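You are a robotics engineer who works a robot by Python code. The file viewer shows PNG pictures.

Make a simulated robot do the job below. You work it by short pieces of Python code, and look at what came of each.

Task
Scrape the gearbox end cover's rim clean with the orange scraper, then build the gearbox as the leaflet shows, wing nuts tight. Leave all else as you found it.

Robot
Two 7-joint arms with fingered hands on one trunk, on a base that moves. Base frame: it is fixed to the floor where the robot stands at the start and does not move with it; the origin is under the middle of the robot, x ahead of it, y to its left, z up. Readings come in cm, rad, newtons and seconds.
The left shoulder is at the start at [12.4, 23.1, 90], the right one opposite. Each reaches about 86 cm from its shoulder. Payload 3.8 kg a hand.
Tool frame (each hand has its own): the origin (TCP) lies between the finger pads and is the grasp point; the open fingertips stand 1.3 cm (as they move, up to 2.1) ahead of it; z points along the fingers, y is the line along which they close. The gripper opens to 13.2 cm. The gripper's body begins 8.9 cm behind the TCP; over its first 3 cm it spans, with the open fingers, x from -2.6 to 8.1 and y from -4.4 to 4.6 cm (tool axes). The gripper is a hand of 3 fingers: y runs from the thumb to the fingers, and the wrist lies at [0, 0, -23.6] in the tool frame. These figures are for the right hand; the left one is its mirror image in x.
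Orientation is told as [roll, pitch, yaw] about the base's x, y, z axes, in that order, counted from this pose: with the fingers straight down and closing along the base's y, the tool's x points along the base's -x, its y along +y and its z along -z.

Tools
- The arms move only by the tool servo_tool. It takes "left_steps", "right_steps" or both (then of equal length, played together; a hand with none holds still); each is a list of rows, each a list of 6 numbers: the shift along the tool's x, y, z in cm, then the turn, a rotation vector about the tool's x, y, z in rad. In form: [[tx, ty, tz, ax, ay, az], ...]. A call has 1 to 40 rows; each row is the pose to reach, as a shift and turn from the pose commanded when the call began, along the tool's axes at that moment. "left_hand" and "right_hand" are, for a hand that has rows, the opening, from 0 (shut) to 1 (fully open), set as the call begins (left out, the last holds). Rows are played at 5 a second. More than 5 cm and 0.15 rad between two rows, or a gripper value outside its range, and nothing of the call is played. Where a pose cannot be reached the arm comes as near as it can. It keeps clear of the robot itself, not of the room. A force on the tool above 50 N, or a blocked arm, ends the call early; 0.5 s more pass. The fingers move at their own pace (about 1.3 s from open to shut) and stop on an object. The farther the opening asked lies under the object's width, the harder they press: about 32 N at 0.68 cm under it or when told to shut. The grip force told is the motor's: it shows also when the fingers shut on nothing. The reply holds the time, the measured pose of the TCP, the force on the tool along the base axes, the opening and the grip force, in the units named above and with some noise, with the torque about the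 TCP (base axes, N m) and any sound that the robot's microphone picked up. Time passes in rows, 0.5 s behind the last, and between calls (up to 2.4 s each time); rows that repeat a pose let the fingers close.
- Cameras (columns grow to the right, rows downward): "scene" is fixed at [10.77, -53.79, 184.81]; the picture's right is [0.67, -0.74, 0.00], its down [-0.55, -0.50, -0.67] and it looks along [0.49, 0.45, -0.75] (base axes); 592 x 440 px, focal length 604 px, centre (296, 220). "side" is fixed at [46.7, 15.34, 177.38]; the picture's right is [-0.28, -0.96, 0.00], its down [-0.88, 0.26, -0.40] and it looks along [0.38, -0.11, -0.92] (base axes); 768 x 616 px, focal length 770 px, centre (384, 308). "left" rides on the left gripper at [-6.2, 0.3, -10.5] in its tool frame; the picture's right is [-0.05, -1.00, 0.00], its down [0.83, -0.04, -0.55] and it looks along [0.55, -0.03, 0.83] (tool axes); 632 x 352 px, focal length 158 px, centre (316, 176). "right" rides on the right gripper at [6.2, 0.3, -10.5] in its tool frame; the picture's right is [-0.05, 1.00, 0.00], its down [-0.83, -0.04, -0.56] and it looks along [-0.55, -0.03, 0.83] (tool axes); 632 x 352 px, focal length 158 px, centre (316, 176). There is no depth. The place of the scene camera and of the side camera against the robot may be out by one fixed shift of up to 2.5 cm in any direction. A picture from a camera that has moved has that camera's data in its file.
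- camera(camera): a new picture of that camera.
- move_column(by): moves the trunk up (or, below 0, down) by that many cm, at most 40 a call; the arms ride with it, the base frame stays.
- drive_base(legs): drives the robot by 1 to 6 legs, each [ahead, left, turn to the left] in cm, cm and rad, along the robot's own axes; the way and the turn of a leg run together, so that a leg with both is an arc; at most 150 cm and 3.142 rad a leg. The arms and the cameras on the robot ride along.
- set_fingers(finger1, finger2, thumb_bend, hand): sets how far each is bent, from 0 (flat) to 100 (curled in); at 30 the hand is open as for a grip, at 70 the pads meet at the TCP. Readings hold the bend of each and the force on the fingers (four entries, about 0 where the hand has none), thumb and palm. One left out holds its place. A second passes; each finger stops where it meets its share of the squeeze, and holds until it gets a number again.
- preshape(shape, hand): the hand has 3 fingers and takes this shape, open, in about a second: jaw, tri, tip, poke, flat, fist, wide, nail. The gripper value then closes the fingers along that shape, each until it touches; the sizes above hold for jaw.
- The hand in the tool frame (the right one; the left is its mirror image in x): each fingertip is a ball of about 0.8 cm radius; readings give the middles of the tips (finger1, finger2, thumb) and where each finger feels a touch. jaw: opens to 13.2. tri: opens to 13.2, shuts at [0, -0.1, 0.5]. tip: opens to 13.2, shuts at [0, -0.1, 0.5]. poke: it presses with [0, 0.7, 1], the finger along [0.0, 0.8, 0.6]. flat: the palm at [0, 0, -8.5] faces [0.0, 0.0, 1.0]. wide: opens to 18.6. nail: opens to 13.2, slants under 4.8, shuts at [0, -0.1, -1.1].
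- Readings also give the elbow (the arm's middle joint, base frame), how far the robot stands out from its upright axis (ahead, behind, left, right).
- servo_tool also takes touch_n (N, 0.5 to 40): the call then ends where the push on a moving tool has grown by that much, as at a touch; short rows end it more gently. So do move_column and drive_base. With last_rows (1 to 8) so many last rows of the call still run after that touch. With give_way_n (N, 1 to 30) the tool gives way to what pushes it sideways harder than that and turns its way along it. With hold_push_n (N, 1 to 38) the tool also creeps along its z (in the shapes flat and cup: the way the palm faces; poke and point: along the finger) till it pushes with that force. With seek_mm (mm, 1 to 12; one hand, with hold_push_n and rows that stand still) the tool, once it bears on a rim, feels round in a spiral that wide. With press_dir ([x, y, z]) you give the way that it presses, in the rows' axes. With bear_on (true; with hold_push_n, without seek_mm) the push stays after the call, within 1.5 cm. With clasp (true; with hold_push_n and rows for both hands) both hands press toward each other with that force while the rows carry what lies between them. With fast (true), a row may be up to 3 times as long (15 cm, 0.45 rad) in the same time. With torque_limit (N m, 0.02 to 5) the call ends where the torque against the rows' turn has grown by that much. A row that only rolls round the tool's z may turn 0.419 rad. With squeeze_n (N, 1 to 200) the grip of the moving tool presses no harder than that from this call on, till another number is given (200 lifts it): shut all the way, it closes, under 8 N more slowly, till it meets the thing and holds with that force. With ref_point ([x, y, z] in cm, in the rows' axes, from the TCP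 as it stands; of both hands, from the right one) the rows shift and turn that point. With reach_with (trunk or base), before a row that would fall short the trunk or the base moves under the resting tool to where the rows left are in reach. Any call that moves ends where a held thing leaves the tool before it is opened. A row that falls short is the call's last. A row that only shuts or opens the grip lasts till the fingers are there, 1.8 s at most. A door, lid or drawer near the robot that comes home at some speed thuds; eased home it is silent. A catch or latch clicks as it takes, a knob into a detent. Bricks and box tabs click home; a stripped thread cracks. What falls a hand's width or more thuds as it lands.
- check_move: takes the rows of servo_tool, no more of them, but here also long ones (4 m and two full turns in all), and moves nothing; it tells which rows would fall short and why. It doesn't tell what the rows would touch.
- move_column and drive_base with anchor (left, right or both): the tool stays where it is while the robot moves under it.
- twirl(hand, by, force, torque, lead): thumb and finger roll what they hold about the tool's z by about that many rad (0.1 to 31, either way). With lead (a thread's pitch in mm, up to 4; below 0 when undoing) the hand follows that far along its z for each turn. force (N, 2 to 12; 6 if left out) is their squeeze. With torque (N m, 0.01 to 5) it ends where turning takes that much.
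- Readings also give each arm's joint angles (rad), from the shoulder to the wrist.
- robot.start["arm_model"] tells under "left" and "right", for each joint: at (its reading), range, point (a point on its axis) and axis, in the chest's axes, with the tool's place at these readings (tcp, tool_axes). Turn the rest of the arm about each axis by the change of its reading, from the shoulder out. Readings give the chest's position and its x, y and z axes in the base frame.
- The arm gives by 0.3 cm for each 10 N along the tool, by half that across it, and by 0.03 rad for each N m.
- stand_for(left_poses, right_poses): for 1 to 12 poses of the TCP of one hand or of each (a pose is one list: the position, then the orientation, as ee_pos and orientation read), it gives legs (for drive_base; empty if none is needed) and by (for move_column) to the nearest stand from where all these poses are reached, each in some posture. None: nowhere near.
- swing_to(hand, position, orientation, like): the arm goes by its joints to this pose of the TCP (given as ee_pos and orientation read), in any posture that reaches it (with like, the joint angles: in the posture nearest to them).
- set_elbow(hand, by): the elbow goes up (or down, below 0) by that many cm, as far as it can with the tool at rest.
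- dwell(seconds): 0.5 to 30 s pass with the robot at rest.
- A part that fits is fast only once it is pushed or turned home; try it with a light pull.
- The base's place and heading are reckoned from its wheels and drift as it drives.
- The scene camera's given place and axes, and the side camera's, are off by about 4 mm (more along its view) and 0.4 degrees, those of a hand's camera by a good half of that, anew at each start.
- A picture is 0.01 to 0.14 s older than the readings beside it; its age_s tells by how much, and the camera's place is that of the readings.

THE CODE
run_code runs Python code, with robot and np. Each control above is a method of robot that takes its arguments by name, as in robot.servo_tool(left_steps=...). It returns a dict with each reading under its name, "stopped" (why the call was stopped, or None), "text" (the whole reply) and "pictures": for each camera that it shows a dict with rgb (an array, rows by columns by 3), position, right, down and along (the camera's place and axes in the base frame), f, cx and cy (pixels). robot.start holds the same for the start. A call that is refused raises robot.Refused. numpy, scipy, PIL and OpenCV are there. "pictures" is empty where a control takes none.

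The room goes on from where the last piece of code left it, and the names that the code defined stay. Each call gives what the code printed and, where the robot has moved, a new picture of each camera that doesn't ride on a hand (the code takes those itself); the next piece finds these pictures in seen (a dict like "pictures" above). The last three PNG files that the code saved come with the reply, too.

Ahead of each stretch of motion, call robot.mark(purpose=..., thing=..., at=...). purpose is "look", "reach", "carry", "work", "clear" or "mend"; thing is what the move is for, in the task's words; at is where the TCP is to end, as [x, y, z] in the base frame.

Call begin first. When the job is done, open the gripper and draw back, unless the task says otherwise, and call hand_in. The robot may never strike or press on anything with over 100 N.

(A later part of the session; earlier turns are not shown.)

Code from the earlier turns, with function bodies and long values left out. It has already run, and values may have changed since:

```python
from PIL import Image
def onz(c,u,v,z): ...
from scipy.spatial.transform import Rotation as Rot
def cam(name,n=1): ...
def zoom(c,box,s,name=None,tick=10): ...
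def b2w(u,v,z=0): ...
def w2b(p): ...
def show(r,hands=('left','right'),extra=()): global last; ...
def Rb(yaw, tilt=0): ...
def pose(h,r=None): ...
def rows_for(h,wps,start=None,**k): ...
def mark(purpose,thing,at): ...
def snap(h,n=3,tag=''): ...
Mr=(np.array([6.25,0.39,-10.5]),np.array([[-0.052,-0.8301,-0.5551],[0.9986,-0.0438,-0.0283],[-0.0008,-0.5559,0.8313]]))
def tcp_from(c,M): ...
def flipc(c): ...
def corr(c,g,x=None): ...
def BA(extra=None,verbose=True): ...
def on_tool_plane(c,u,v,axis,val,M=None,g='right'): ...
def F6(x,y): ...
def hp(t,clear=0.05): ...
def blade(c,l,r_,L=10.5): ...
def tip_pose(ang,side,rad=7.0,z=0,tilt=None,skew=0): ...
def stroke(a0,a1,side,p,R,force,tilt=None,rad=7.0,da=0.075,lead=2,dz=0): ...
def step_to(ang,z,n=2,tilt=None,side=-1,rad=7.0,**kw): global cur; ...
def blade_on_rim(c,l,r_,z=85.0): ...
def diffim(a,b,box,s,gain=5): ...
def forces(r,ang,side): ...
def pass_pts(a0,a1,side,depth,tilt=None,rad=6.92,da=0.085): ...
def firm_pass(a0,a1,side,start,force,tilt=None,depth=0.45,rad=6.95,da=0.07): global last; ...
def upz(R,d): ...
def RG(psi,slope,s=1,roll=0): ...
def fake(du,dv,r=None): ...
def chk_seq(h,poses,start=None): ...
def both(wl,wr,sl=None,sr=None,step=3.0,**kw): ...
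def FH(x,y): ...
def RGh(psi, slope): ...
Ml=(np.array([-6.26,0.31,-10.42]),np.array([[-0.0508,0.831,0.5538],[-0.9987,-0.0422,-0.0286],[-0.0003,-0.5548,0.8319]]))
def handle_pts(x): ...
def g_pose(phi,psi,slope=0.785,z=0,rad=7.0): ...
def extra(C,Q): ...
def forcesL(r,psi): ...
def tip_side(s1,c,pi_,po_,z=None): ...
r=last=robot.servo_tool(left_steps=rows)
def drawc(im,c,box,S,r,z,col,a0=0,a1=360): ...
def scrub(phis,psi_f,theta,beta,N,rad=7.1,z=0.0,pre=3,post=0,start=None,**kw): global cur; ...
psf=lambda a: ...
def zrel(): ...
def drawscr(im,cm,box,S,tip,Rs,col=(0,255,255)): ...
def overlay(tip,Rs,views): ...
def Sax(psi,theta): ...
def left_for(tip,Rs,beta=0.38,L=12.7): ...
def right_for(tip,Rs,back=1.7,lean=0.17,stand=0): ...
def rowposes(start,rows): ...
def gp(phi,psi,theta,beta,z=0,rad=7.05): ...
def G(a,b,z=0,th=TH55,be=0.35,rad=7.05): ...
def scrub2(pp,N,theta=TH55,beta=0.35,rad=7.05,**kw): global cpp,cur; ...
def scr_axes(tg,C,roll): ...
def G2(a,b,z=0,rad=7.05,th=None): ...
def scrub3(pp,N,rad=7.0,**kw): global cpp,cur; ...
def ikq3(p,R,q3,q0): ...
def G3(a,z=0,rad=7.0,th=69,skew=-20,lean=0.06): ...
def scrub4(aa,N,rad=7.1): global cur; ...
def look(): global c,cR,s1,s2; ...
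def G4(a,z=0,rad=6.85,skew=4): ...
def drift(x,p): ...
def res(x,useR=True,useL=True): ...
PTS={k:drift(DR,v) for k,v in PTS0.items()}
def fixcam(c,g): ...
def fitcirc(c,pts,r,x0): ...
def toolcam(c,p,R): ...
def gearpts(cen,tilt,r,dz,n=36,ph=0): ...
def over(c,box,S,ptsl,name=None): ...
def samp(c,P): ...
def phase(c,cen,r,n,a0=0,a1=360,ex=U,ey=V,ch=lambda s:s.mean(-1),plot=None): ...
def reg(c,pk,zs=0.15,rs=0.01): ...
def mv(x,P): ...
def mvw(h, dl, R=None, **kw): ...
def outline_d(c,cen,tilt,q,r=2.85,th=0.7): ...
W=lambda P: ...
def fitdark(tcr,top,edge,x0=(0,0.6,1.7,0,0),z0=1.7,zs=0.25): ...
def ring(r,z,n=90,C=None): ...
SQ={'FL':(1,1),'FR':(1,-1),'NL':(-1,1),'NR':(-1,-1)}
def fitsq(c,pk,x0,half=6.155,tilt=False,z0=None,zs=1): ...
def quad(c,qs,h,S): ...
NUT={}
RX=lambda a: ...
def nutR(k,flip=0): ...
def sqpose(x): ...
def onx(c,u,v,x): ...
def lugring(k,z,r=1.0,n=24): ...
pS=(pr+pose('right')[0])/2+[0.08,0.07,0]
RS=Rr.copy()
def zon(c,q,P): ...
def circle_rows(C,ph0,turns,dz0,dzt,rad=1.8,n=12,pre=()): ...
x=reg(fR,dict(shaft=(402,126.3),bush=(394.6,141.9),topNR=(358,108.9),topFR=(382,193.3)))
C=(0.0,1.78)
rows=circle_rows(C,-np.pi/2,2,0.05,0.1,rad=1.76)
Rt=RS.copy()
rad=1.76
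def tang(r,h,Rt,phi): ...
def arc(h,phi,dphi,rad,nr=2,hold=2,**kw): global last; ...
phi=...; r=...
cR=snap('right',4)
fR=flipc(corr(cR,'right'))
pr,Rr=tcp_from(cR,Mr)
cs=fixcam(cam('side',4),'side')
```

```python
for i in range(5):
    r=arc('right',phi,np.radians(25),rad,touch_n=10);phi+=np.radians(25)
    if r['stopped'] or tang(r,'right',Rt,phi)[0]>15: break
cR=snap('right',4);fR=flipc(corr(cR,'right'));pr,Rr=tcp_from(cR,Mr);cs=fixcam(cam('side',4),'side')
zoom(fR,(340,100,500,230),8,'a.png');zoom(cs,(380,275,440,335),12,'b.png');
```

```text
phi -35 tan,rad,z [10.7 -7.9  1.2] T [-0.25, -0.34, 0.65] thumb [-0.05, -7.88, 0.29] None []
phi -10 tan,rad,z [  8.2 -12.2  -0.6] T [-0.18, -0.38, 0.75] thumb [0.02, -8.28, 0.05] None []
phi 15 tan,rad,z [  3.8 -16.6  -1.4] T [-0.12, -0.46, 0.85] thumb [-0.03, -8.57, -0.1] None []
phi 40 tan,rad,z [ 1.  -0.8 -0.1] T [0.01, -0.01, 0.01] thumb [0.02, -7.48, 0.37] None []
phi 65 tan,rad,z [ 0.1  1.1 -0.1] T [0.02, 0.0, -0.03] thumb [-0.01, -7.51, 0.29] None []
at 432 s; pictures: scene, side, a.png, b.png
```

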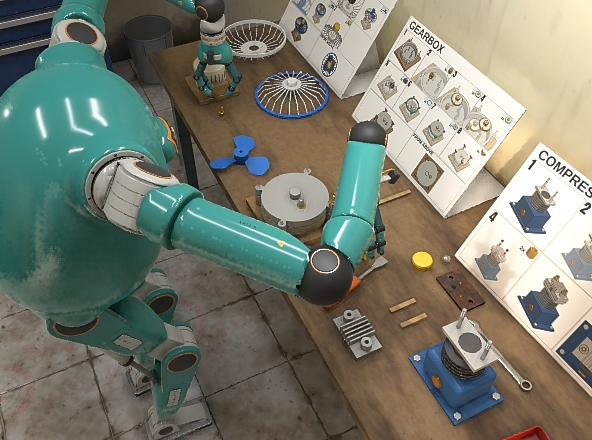

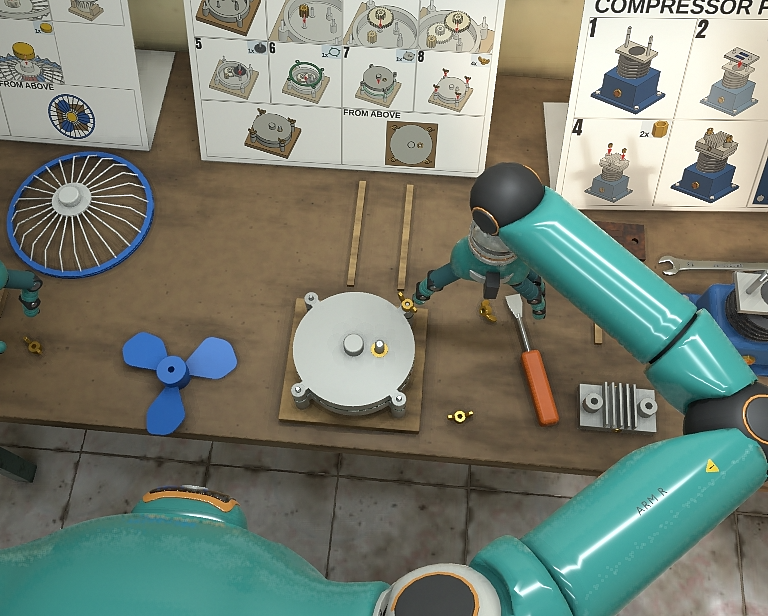

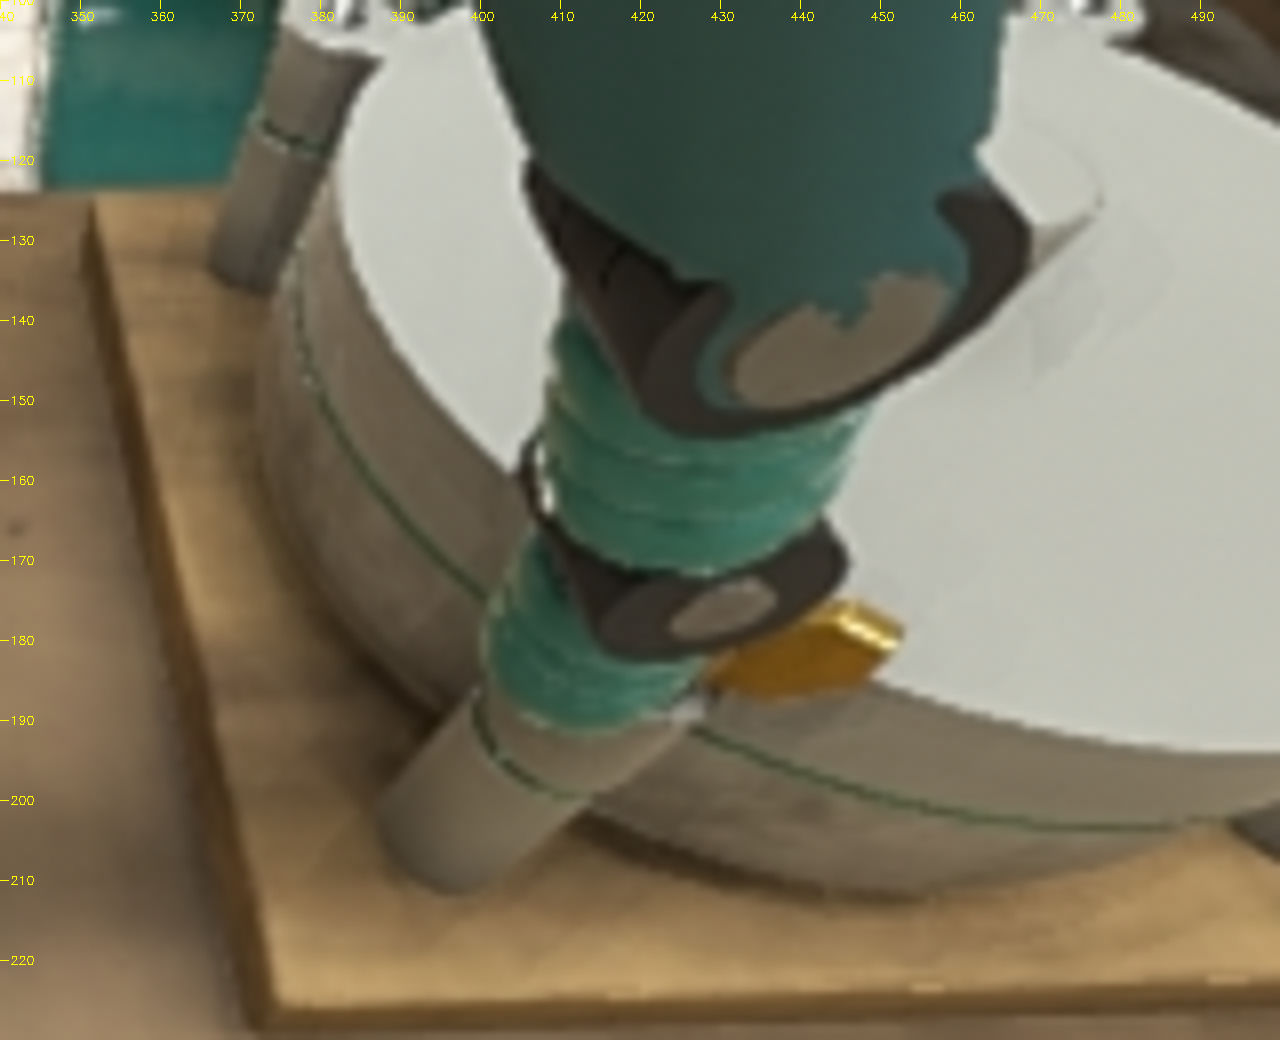

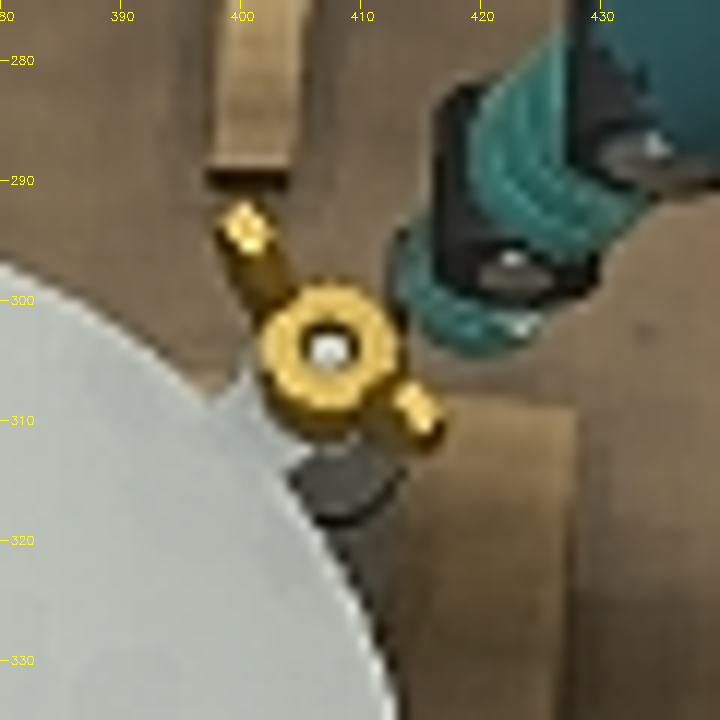

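```python
def wingdir(c,a,b,z=88.6):
    d=w2b(onz(c,*a,z)-onz(c,*b,z));return np.degrees(np.arctan2(d[1],d[0]))
wd=wingdir(cs,(400.4,294),(414.9,308.7));print(wd)
yw=wd-70;Rn=Rb(np.radians(yw));SL=np.array([0.6,0,-1.1])
t=np.array([*pS[:2],90.0])-Rn@SL
pr,Rr=pose('right')
wp=[(pr+[0,0,2.6],Rr),((pr+t)/2*[1,1,0]+[0,0,92],Rb(np.radians((yw-179)/2))),(t+[0,0,2.0],Rb(np.radians(yw-8))),(t,Rn)]
mark('reach','wing nut',t-[0,0,1.8])
rows=rows_for('right',wp,step=3,astep=0.36);rows+=[rows[-1]];print(len(rows))
r=robot.servo_tool(right_steps=rows,right_hand=0.12,squeeze_n=32,fast=True);show(r,('right',),extra=('right_fingertips',))
cR=snap('right',4);fR=flipc(corr(cR,'right'));pr,Rr=tcp_from(cR,Mr);tcr=toolcam(fR,pr,Rr);cs=fixcam(cam('side',4),'side')
zoom(fR,(250,120,390,240),9,'a.png');
```

```text
45.93061831662184
25
t 437.7 stopped: None
right pos [85.54  2.85 89.06] rpy [-0.002 -0.005 -0.789] F [0.4, -0.5, -0.7] T [-0.02, -0.02, -0.02] open 1.55 grip 0.1 q [ 1.43  1.07 -0.91  1.92  1.47 -1.72 -0.02]
  | right_fingertips: [[1.26, 1.53, -1.07], [-1.21, 1.61, -1.1], [0.03, -1.75, -1.22]]
  | right joints allow a turn about the tool's z of: [2.967, -2.967]
at 438 s; pictures: scene, side, a.png
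```

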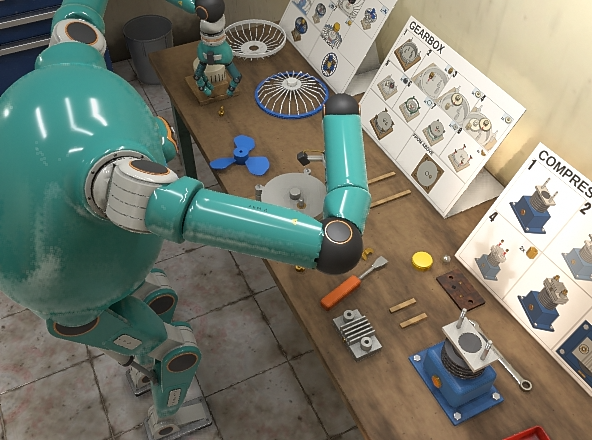

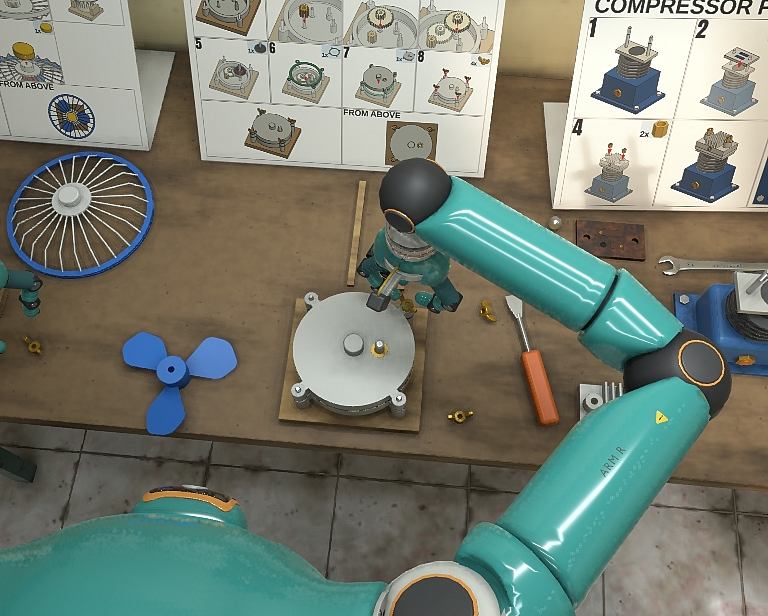

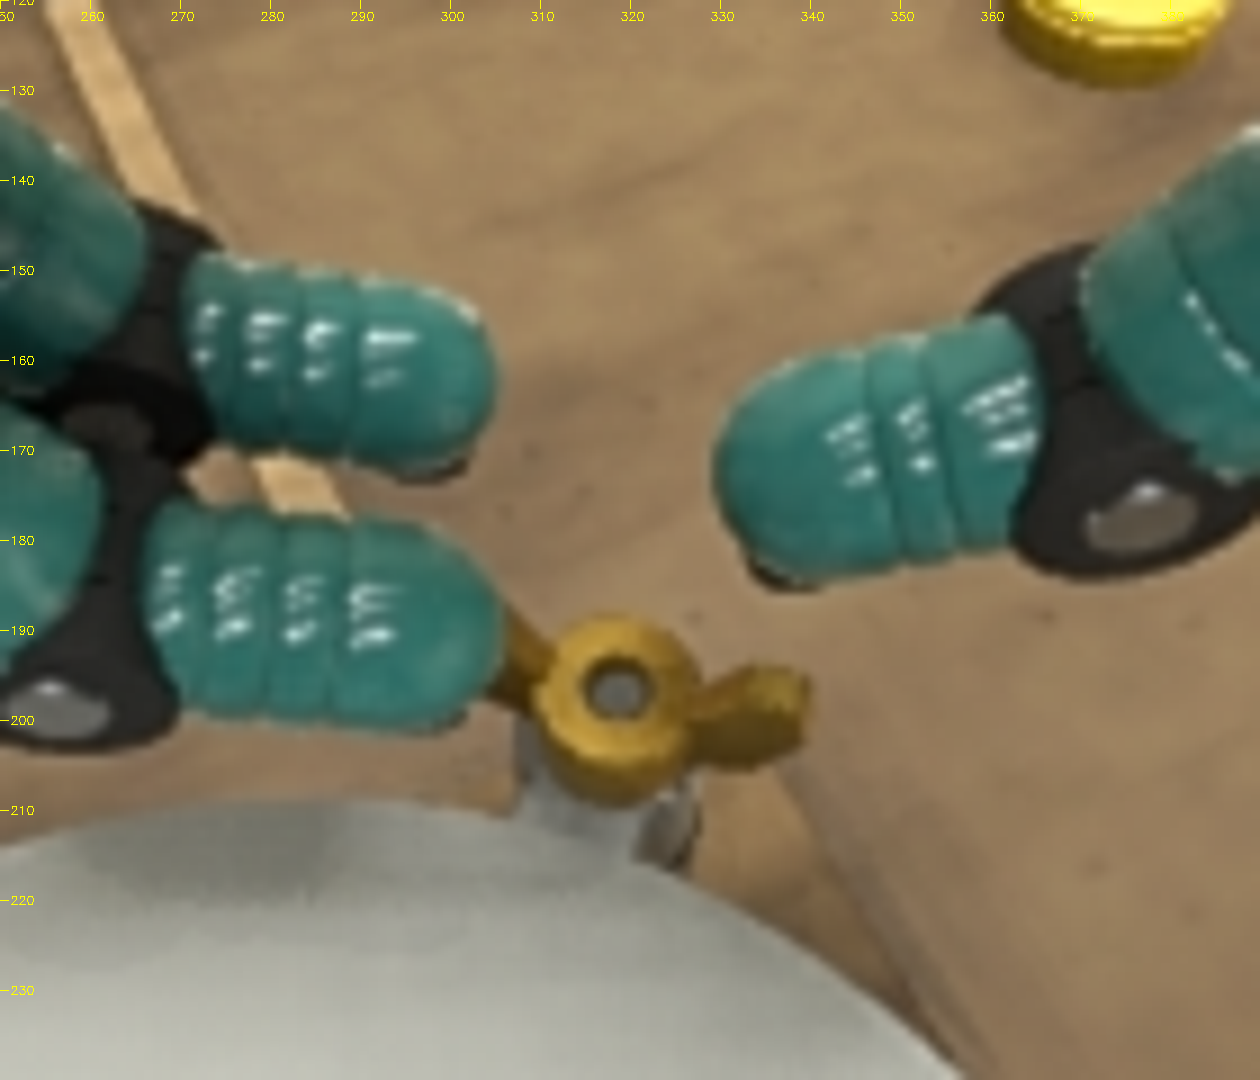

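```python
zt=(pr[2]+pose('right')[0][2])/2-87.9
n_=onz(tcr,318.8,196.2,zt);w_=onz(tcr,336.3,196.8,zt-0.68);print(n_,w_,np.degrees(np.arctan2(*(w_-n_)[1::-1])))
dx=n_[:2]-[0.78,0.12];dz=zt+1.1-0.32;print(dx,dz)
mark('work','wing nut',pr-[0,0,dz])
rows=[[float(dx[0]),float(dx[1]),float(dz*f),0,0,0] for f in(0.15,0.35,0.55,0.7,0.85,1.0)]
r=robot.servo_tool(right_steps=rows,touch_n=4);show(r,('right',),extra=('right_fingertips','right_finger forces'))
c1=snap('right',3);f1=flipc(corr(c1,'right'));zoom(f1,(270,135,370,215),11,'a.png');
```

```text
[0.8  0.05 1.1 ] [ 1.26 -1.2   0.42] -69.69001874892109
[ 0.02 -0.07] 1.8845990369643875
t 439.3 stopped: None
right pos [85.53  2.85 87.11] rpy [-0.002 -0.003 -0.791] F [0.1, 0.6, 0.5] T [0.0, 0.0, 0.03] open 1.56 grip 0.1 q [ 1.4   1.06 -0.93  1.92  1.43 -1.69 -0.02]
  | right_finger forces: [0.0, 0.0, 0.1, 0.0, 0.1, 0.1]
  | right_fingertips: [[1.26, 1.53, -1.07], [-1.21, 1.61, -1.1], [0.03, -1.75, -1.22]]
  | right joints allow a turn about the tool's z of: [2.967, -2.967]
at 440 s; pictures: scene, side, a.png
```

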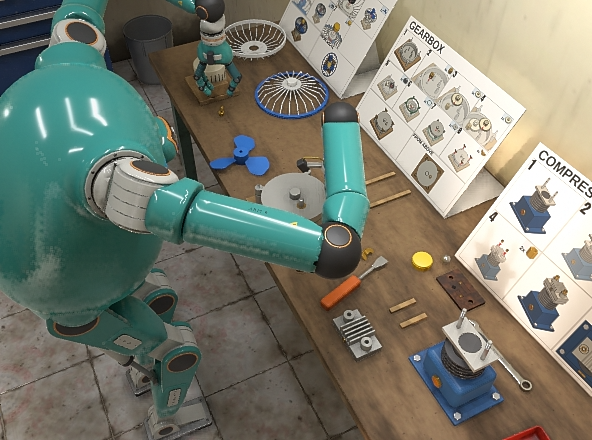

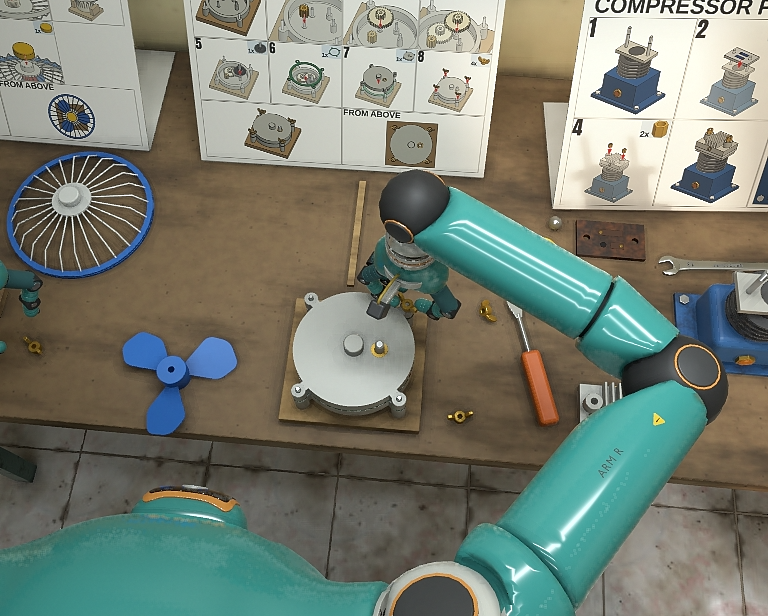

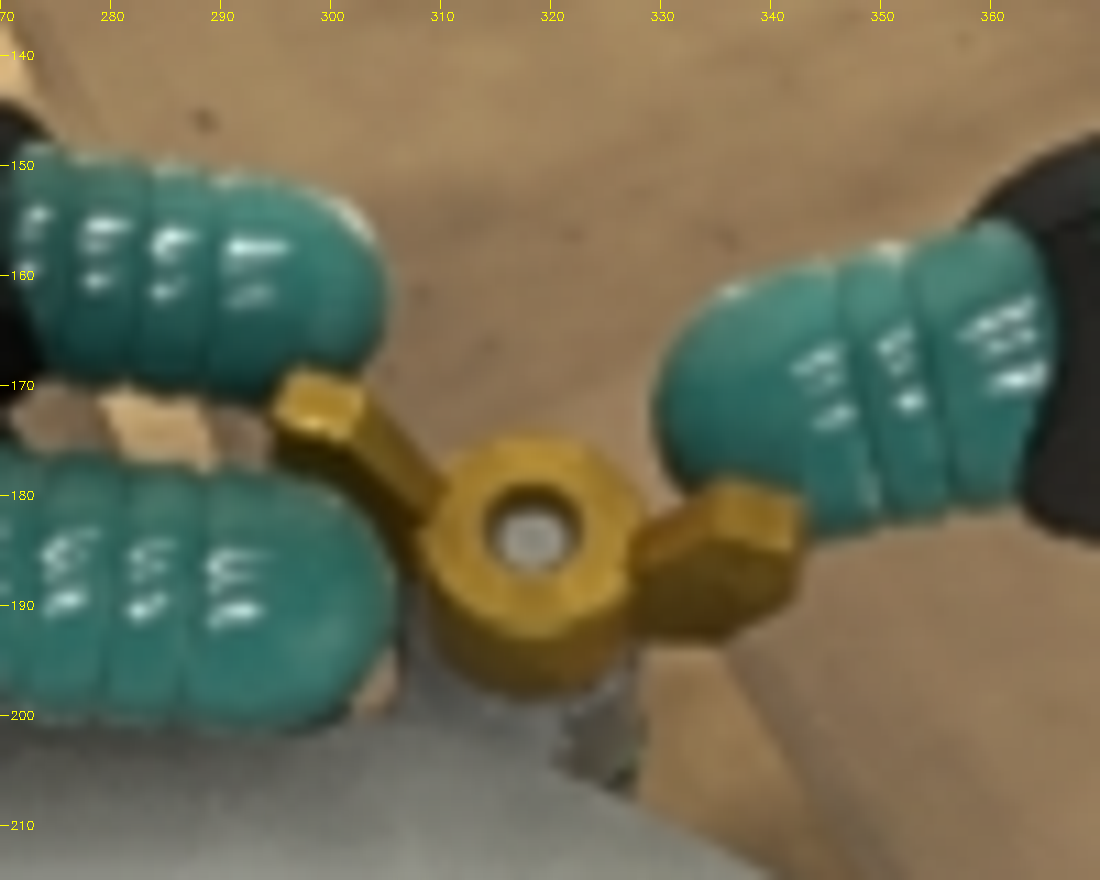

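```python
def roll(h,amax,lim,ref,da=0.05,hold=0,**kw):
    y0=last[h+'_orientation'][2]
    rows=[[0,0,0,0,0,float(a)] for a in np.arange(da,amax+1e-6,da)];rows+=[rows[-1]]*hold
    if lim: kw['torque_limit']=lim
    r=robot.servo_tool(**{h+'_steps':rows},ref_point=[float(v) for v in ref],**kw);show(r,(h,),extra=(h+'_fingertips',h+'_finger forces'))
    print('  turned',round(np.degrees((y0-r[h+'_orientation'][2]+np.pi)%(2*np.pi)-np.pi),1));return r
r=roll('right',0.95,0.4,(0.6,-0.08,0))
c1=snap('right',3);f1=flipc(corr(c1,'right'));cs=fixcam(cam('side',4),'side')
Image.fromarray(np.hstack([zoom(f1,(270,135,370,215),9),zoom(cs,(378,275,438,335),12)])).save('a.png')
```

```text
t 445.7 stopped: None
right pos [84.98  2.45 87.2 ] rpy [ 0.    -0.001 -1.73 ] F [0.4, 2.2, -2.5] T [0.01, 0.0, 0.3] open 1.48 grip 0.0 q [ 1.35  1.06 -0.87  1.93  1.42 -1.72  0.91]
  | right_finger forces: [0.0, 0.0, 0.0, 0.1, 0.1, 0.0]
  | right_fingertips: [[1.21, 1.65, -1.05], [-1.21, 1.61, -1.1], [0.03, -1.75, -1.22]]
  | right joints allow a turn about the tool's z of: [2.094, -3.84]
  turned 53.8
at 449 s; pictures: scene, side, a.png
```

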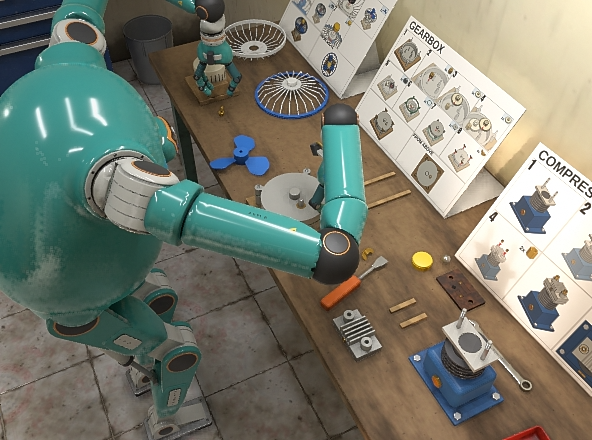

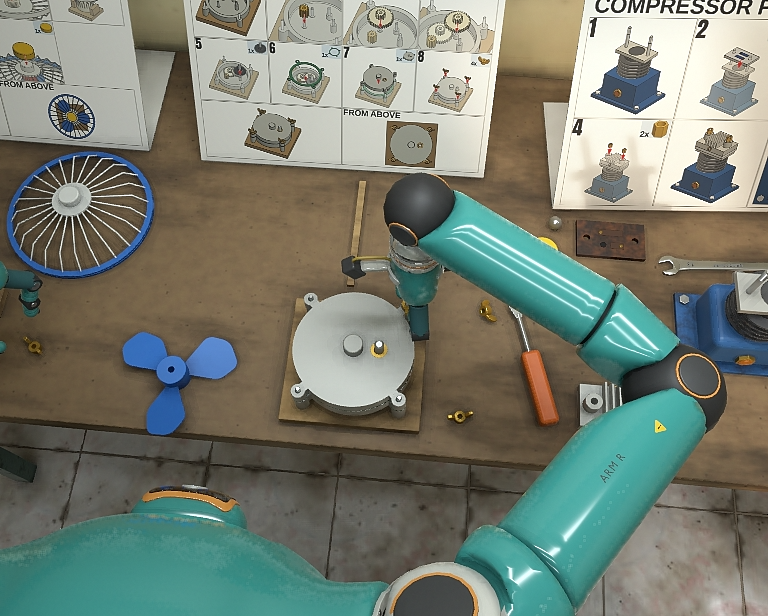

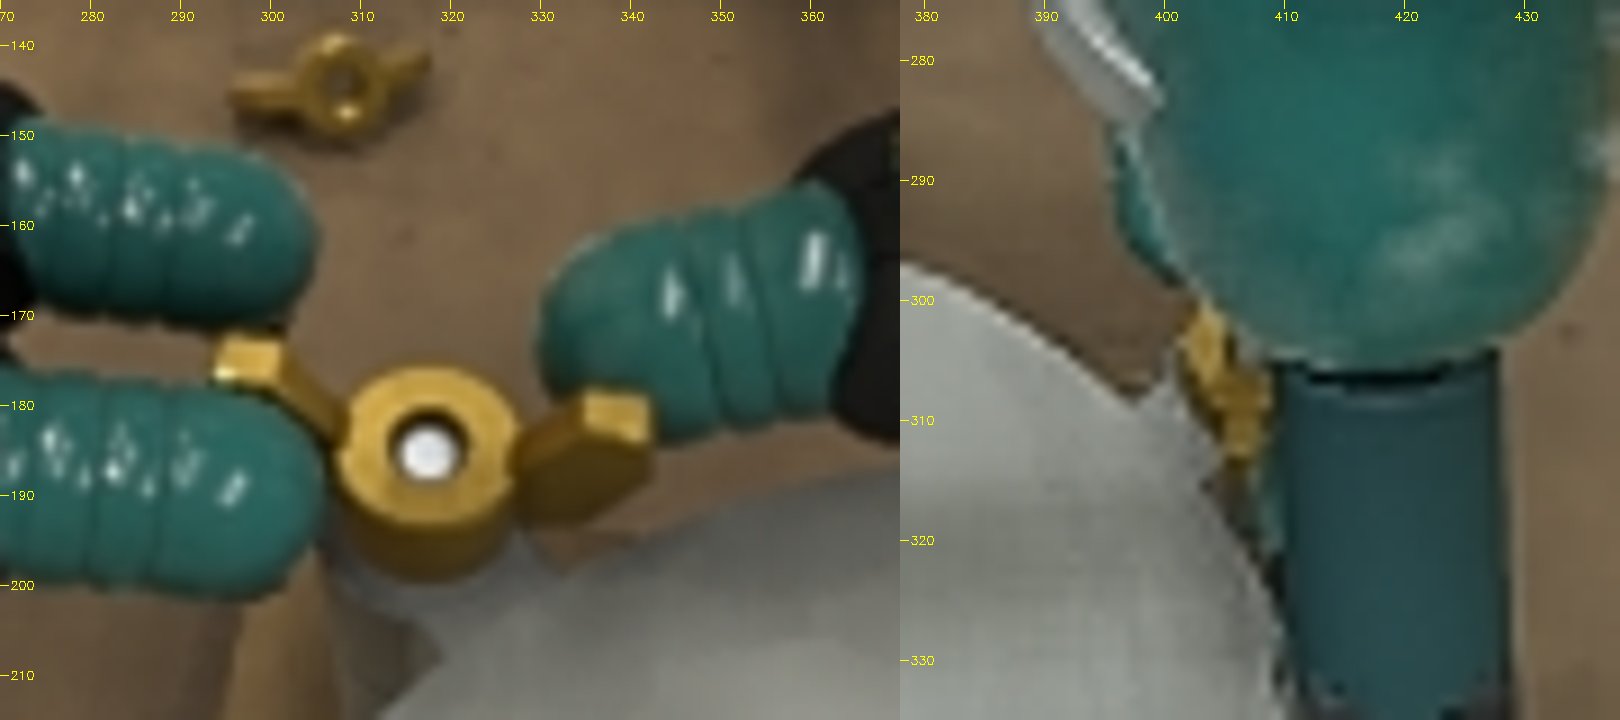

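```python
cs=fixcam(cam('side',8),'side');cc=fixcam(cam('scene',8),'scene')
a=over(cs,(280,285,430,425),7,[(np.array([PTS['stud'+k] for k in SQ]+[PTS['shaft']]),(255,0,0))])
Image.fromarray(a).save('a.png')
over(cc,(245,160,325,245),12,[(np.array([PTS['stud'+k] for k in SQ]+[PTS['shaft']]),(255,0,0))],'b.png');
```

```text
at 460 s; pictures: a.png, b.png
```

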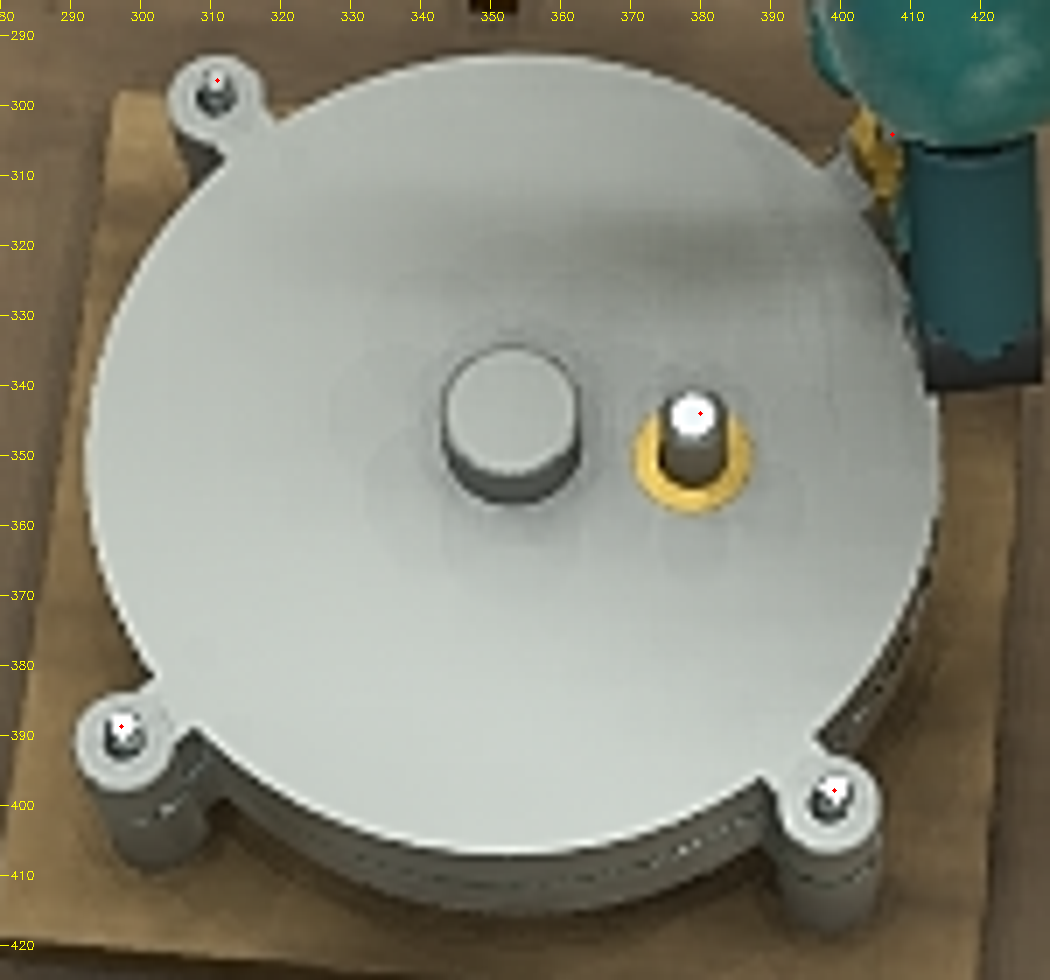

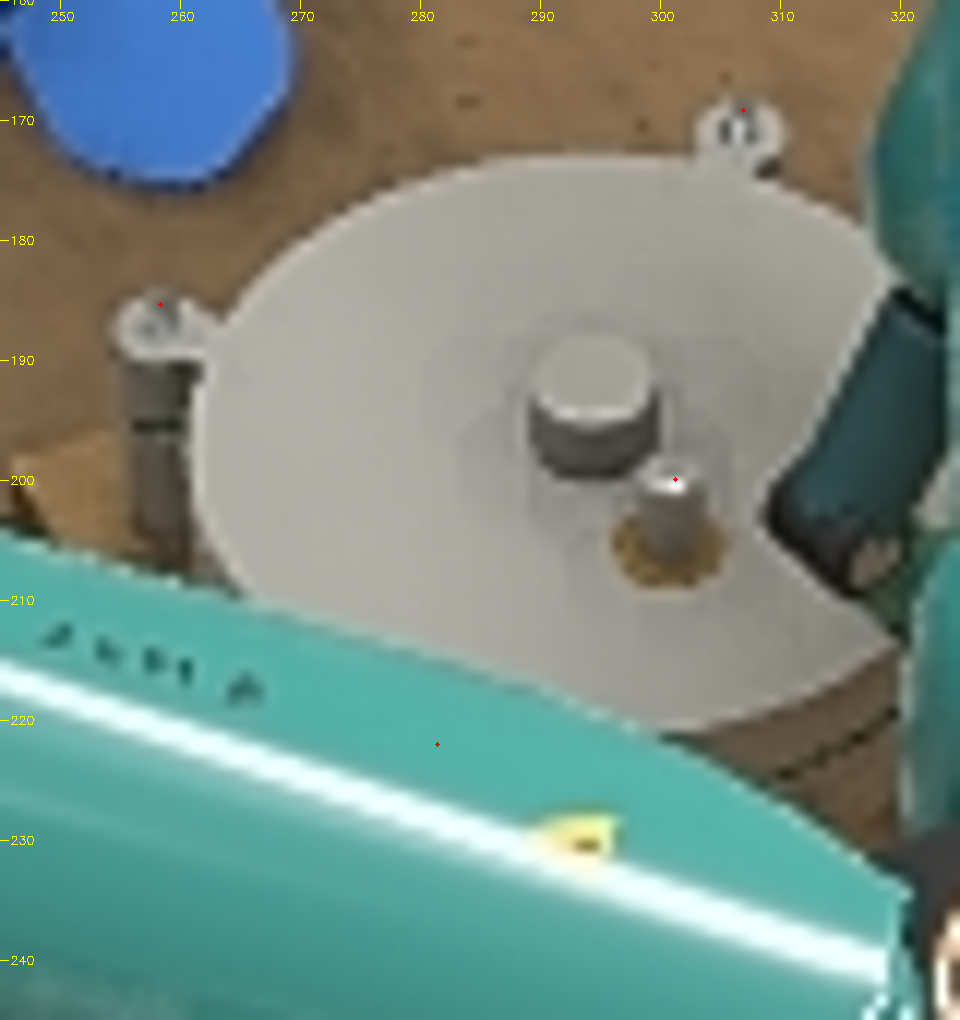

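```python
p1,R1=tcp_from(c1,Mr);t1=toolcam(f1,p1,R1)
zoom(f1,(170,90,480,230),4,'a.png');
print(w2b(p1),last['right_fingertips'])
```

```text
[78.2  32.9  87.22] [[1.21, 1.65, -1.05], [-1.21, 1.61, -1.1], [0.03, -1.75, -1.22]]
at 460 s; pictures: a.png
```

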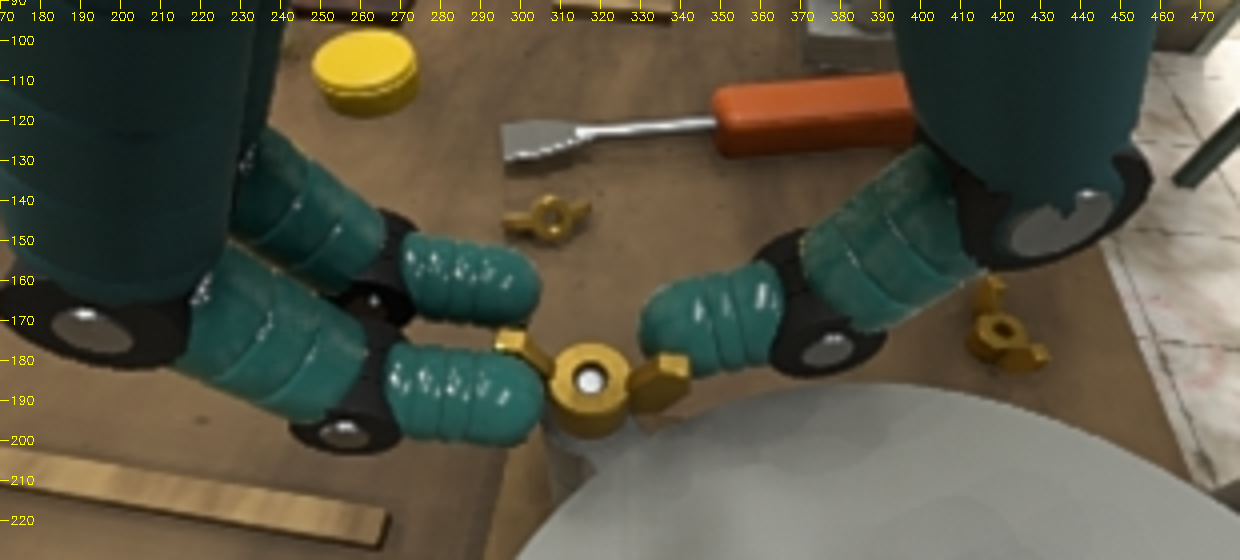

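```python
A=onx(t1,377,177.3,1.1)-[0,0.2,0];B=onx(t1,435,146,1.4)-[0,0.2,0];print(A,B)
S=np.array([-(np.sqrt(6.82**2-0.6**2)-0.45+0.08),87.15-89.05]);a_=A[1:];b_=B[1:]
u_=(b_-a_)/np.linalg.norm(b_-a_);dist=abs((S-a_)[0]*u_[1]-(S-a_)[1]*u_[0]);print(S,dist,np.linalg.norm(S-b_))
if dist>1.15:
    r=roll('right',1.5,0.2,(0.6,-0.08,0),da=0.07)
    c1=snap('right',3);f1=flipc(corr(c1,'right'));zoom(f1,(170,90,480,230),4,'a.png');
```

```text
[ 1.1  -3.79 -1.73] [ 1.4  -5.51 -4.72]
[-6.42 -1.9 ] 2.1985158641360583 2.962929988575604
t 467.5 stopped: stopped in row 13 (right hand): the torque grew by the amount asked; the commanded pose is now the measured one
right pos [84.62  2.77 86.98] rpy [-0.002  0.002 -2.601] F [0.0, 0.2, -1.6] T [-0.04, 0.04, 0.05] open 1.47 grip 0.1 q [ 1.33  1.05 -0.83  1.95  1.41 -1.75  1.79]
  | right_finger forces: [0.1, 0.0, 0.0, 0.1, 0.0, 0.0]
  | right_fingertips: [[1.21, 1.65, -1.05], [-1.21, 1.61, -1.1], [0.03, -1.75, -1.22]]
  | right joints allow a turn about the tool's z of: [1.222, -4.712]
  | stopped in row 13 (right hand): the torque grew by the amount asked; the commanded pose is now the measured one
  turned 49.9
at 469 s; pictures: scene, side, a.png
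```

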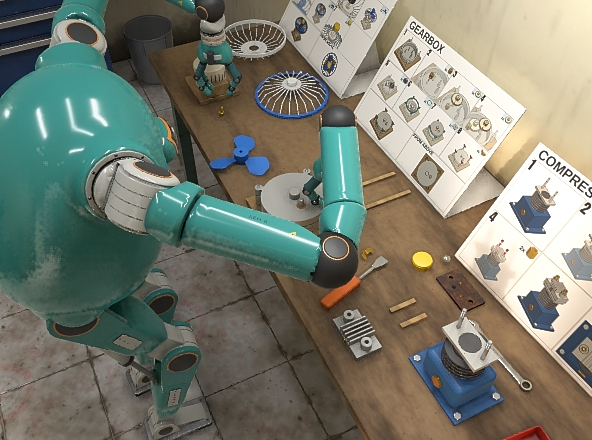

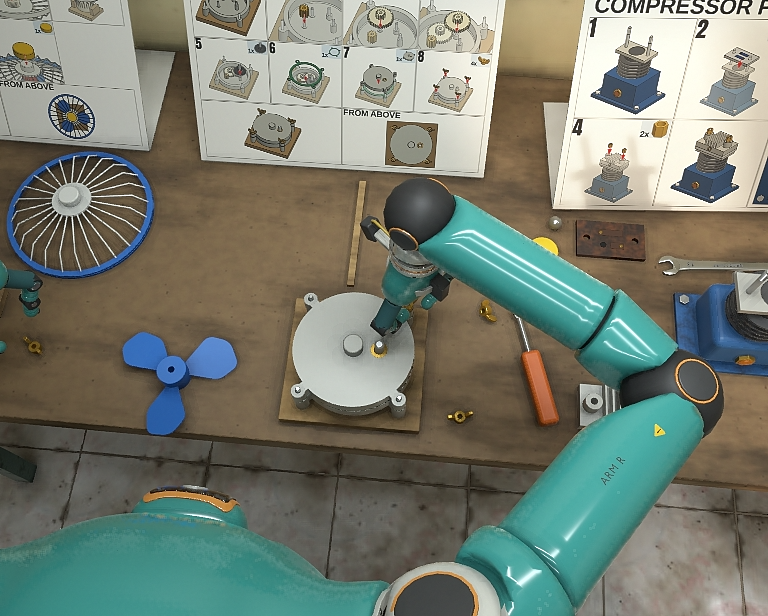

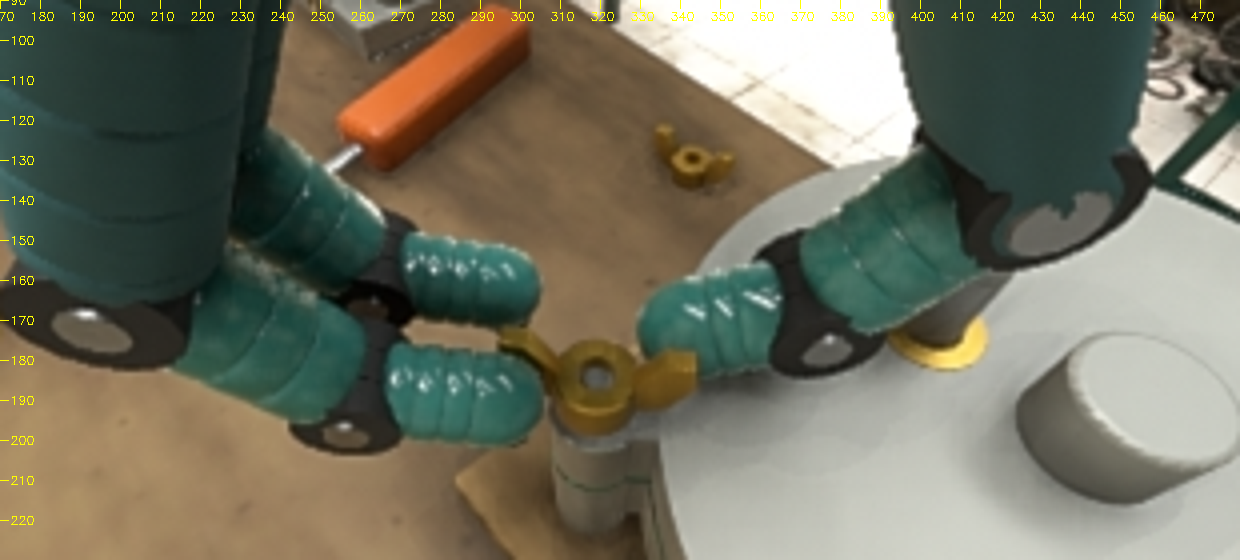

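```python
mark('reach','wing nuts',NUT[4][0])
r=robot.preshape(shape='nail',hand='left');show(r,('left',))
pl,Rl=pose('left');pr,Rr=pose('right')
yaw_of=lambda R:np.degrees(np.arctan2(*w2b(R[:,1])[1::-1]))-90
def glide(h,pts,yaws,n,tilts=None,start=None):
    # smooth path through pts with unwrapped bench yaws (deg); first entry is the present pose
    from scipy.interpolate import PchipInterpolator as PI
    p0,R0_=start or pose(h);y0=yaw_of(R0_);y0+=360*round((yaws[0]-y0)/360) if abs(yaws[0]-y0)>180 else 0
    P=np.array([p0]+list(pts));Yw=np.array([y0]+list(yaws));T=np.array([0]+list(tilts or [0]*len(pts)),float)
    s=np.r_[0,np.cumsum(np.maximum(np.linalg.norm(np.diff(P,axis=0),axis=1),np.abs(np.diff(Yw))/7))];s/=s[-1]
    f=PI(s,np.c_[P,Yw,T]);u=np.arange(1,n+1)/n;u=0.5*u+0.5*(1-np.cos(np.pi*u))/2
    rows=[];prev=np.zeros(3)
    for x in f(u):
        Rn=Rb(np.radians(x[3]))@RX(x[4]);rv=Rot.from_matrix(R0_.T@Rn).as_rotvec();a=np.linalg.norm(rv)
        if a>1e-6:
            c=[rv*(1+2*np.pi*k/a) for k in(-1,0,1)];rv=min(c,key=lambda v:np.linalg.norm(v-prev))
        prev=rv;rows.append([float(v) for v in np.r_[R0_.T@(x[:3]-p0),rv]])
    return rows
def steps(rows):
    A=np.array([[0]*6]+rows);return np.linalg.norm(np.diff(A[:,:3],axis=0),axis=1).max().round(2),max((Rot.from_rotvec(a[3:]).inv()*Rot.from_rotvec(b[3:])).magnitude() for a,b in zip(A[:-1],A[1:])).round(3)
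n1=NUT[1][0]+b2w(0,-0.45)
Rw=glide('right',[pr+[0,0,2.8],b2w(72,29,91.5),n1+[0,0,7],n1+[0,0,3.2]],[-128,-20,95,NUT[1][1]],17,[0,0,-1,-2.5])
Lw=glide('left',[NUT[4][0]+[0,0,3.2]],[NUT[4][1]],17,[-2.5])
print(steps(Rw),steps(Lw));print(robot.check_move(left_steps=Lw,right_steps=Rw)['text'])
```

```text
t 470.9 stopped: None
left pos [95.87 51.52 88.34] rpy [-0.006 -0.003  0.531] F [-0.4, 0.1, -0.3] T [0.0, 0.0, -0.01] open 12.61 grip 0.1 q [ 1.52  1.61 -1.23  2.21 -1.52  1.36  0.29]
Traceback (most recent call last):
  File "code237", line 24, in <module>
    print(steps(Rw),steps(Lw));print(robot.check_move(left_steps=Lw,right_steps=Rw)['text'])
          ~~~~~^^^^
  File "code237", line 20, in steps
    A=np.array([[0]*6]+rows);return np.linalg.norm(np.diff(A[:,:3],axis=0),axis=1).max().round(2),max((Rot.from_rotvec(a[3:]).inv()*Rot.from_rotvec(b[3:])).magnitude() for a,b in zip(A[:-1],A[1:])).round(3)
                                                                                                  ^^^^^^^^^^^^^^^^^^^^^^^^^^^^^^^^^^^^^^^^^^^^^^^^^^^^^^^^^^^^^^^^^^^^^^^^^^^^^^^^^^^^^^^^^^^^^^^^^^^^^^^^^
AttributeError: 'float' object has no attribute 'round'
at 471 s; pictures: scene, side
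```

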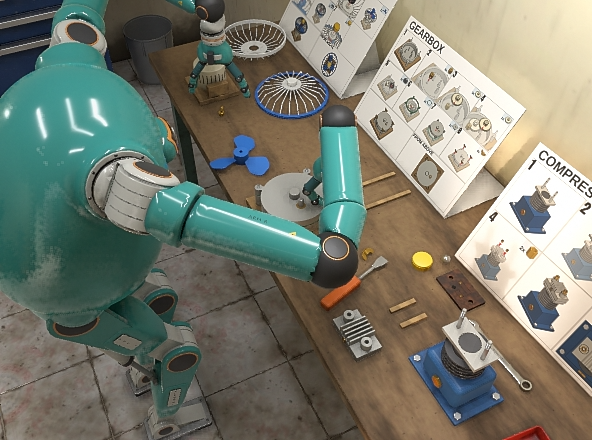

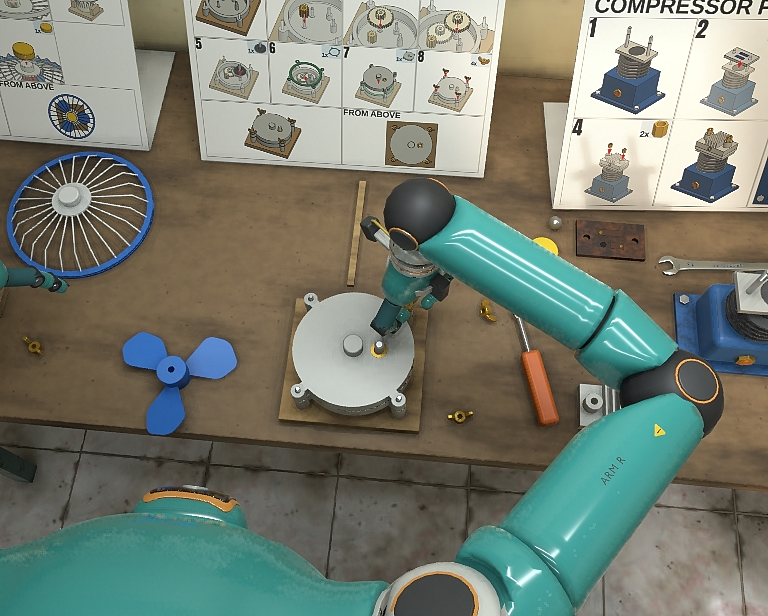

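```python
def steps(rows):
    A=np.array([[0]*6]+rows);return round(float(np.linalg.norm(np.diff(A[:,:3],axis=0),axis=1).max()),2),round(float(max((Rot.from_rotvec(a[3:]).inv()*Rot.from_rotvec(b[3:])).magnitude() for a,b in zip(A[:-1],A[1:]))),3)
def lift_glide(h,ups,pts,yaws,n,tilts=None,start=None):
    p0,R0_=start or pose(h);off=R0_.T@[0,0,ups[-1]]
    g=glide(h,pts,yaws,n,tilts,start=(p0+[0,0,ups[-1]],R0_))
    return [[float(v) for v in np.r_[R0_.T@[0,0,u],0,0,0]] for u in ups]+[[float(v) for v in np.r_[np.array(x[:3])+off,x[3:]]] for x in g]
Rw=lift_glide('right',[0.8,2.2,3.0],[b2w(72,29,91.5),n1+[0,0,7],n1+[0,0,3.2]],[-20,95,NUT[1][1]],15,[0,-1,-2.5]);Rw+=[Rw[-1]]
Lw=glide('left',[NUT[4][0]+[0,0,3.2]],[NUT[4][1]],len(Rw),[-2.5])
print(steps(Rw),steps(Lw),Rw[-1])
r=robot.servo_tool(left_steps=Lw,right_steps=Rw,left_hand=0.2,right_hand=0.2,fast=True,squeeze_n=5);show(r,extra=('fingertips',))
def look(h,n=4):
    c=snap(h,n);f=flipc(corr(c,h));p,R=tcp_from(c,Mr if h=='right' else Ml);return f,p,R,toolcam(f,p,R)
fR,pr,Rr,tcr=look('right');fL,pl,Rl,tcl=look('left')
Image.fromarray(np.hstack([zoom(fL,(285,160,355,235),10),zoom(fR,(285,160,355,235),10)])).save('a.png')
cs=fixcam(cam('side',4),'side');zoom(cs,(378,275,438,335),12,'b.png');
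```

```text
(1.77, 0.43) (0.27, 0.008) [-13.167057842231037, -4.819454508613758, 2.5654342676103115, 0.05367096374688697, 0.08841790133881271, -4.05497247731682]
t 478.2 stopped: None
left pos [96.16 51.27 84.37] rpy [ 0.04  -0.002  0.531] F [0.9, 0.3, -0.8] T [0.03, 0.0, 0.01] open 2.62 grip 0.1 q [ 1.47  1.53 -1.26  2.16 -1.59  1.35  0.31]
right pos [70.82  0.19 84.37] rpy [0.044 0.004 1.454] F [0.5, 0.6, -0.6] T [0.01, -0.01, -0.01] open 2.54 grip 0.0 q [ 1.07  1.44 -0.79  2.37  1.47 -1.56 -2.2 ]
  | left_fingertips: [[-1.18, 2.08, -1.13], [1.24, 2.06, -0.98], [0.03, -2.17, -1.19]]
  | right_fingertips: [[1.14, 2.21, -1.03], [-1.25, 2.15, -1.06], [0.06, -2.23, -1.21]]
  | left joints allow a turn about the tool's z of: [3.316, -2.618]
  | right joints allow a turn about the tool's z of: [5.236, -0.698]
at 478 s; pictures: scene, side, a.png, b.png
```

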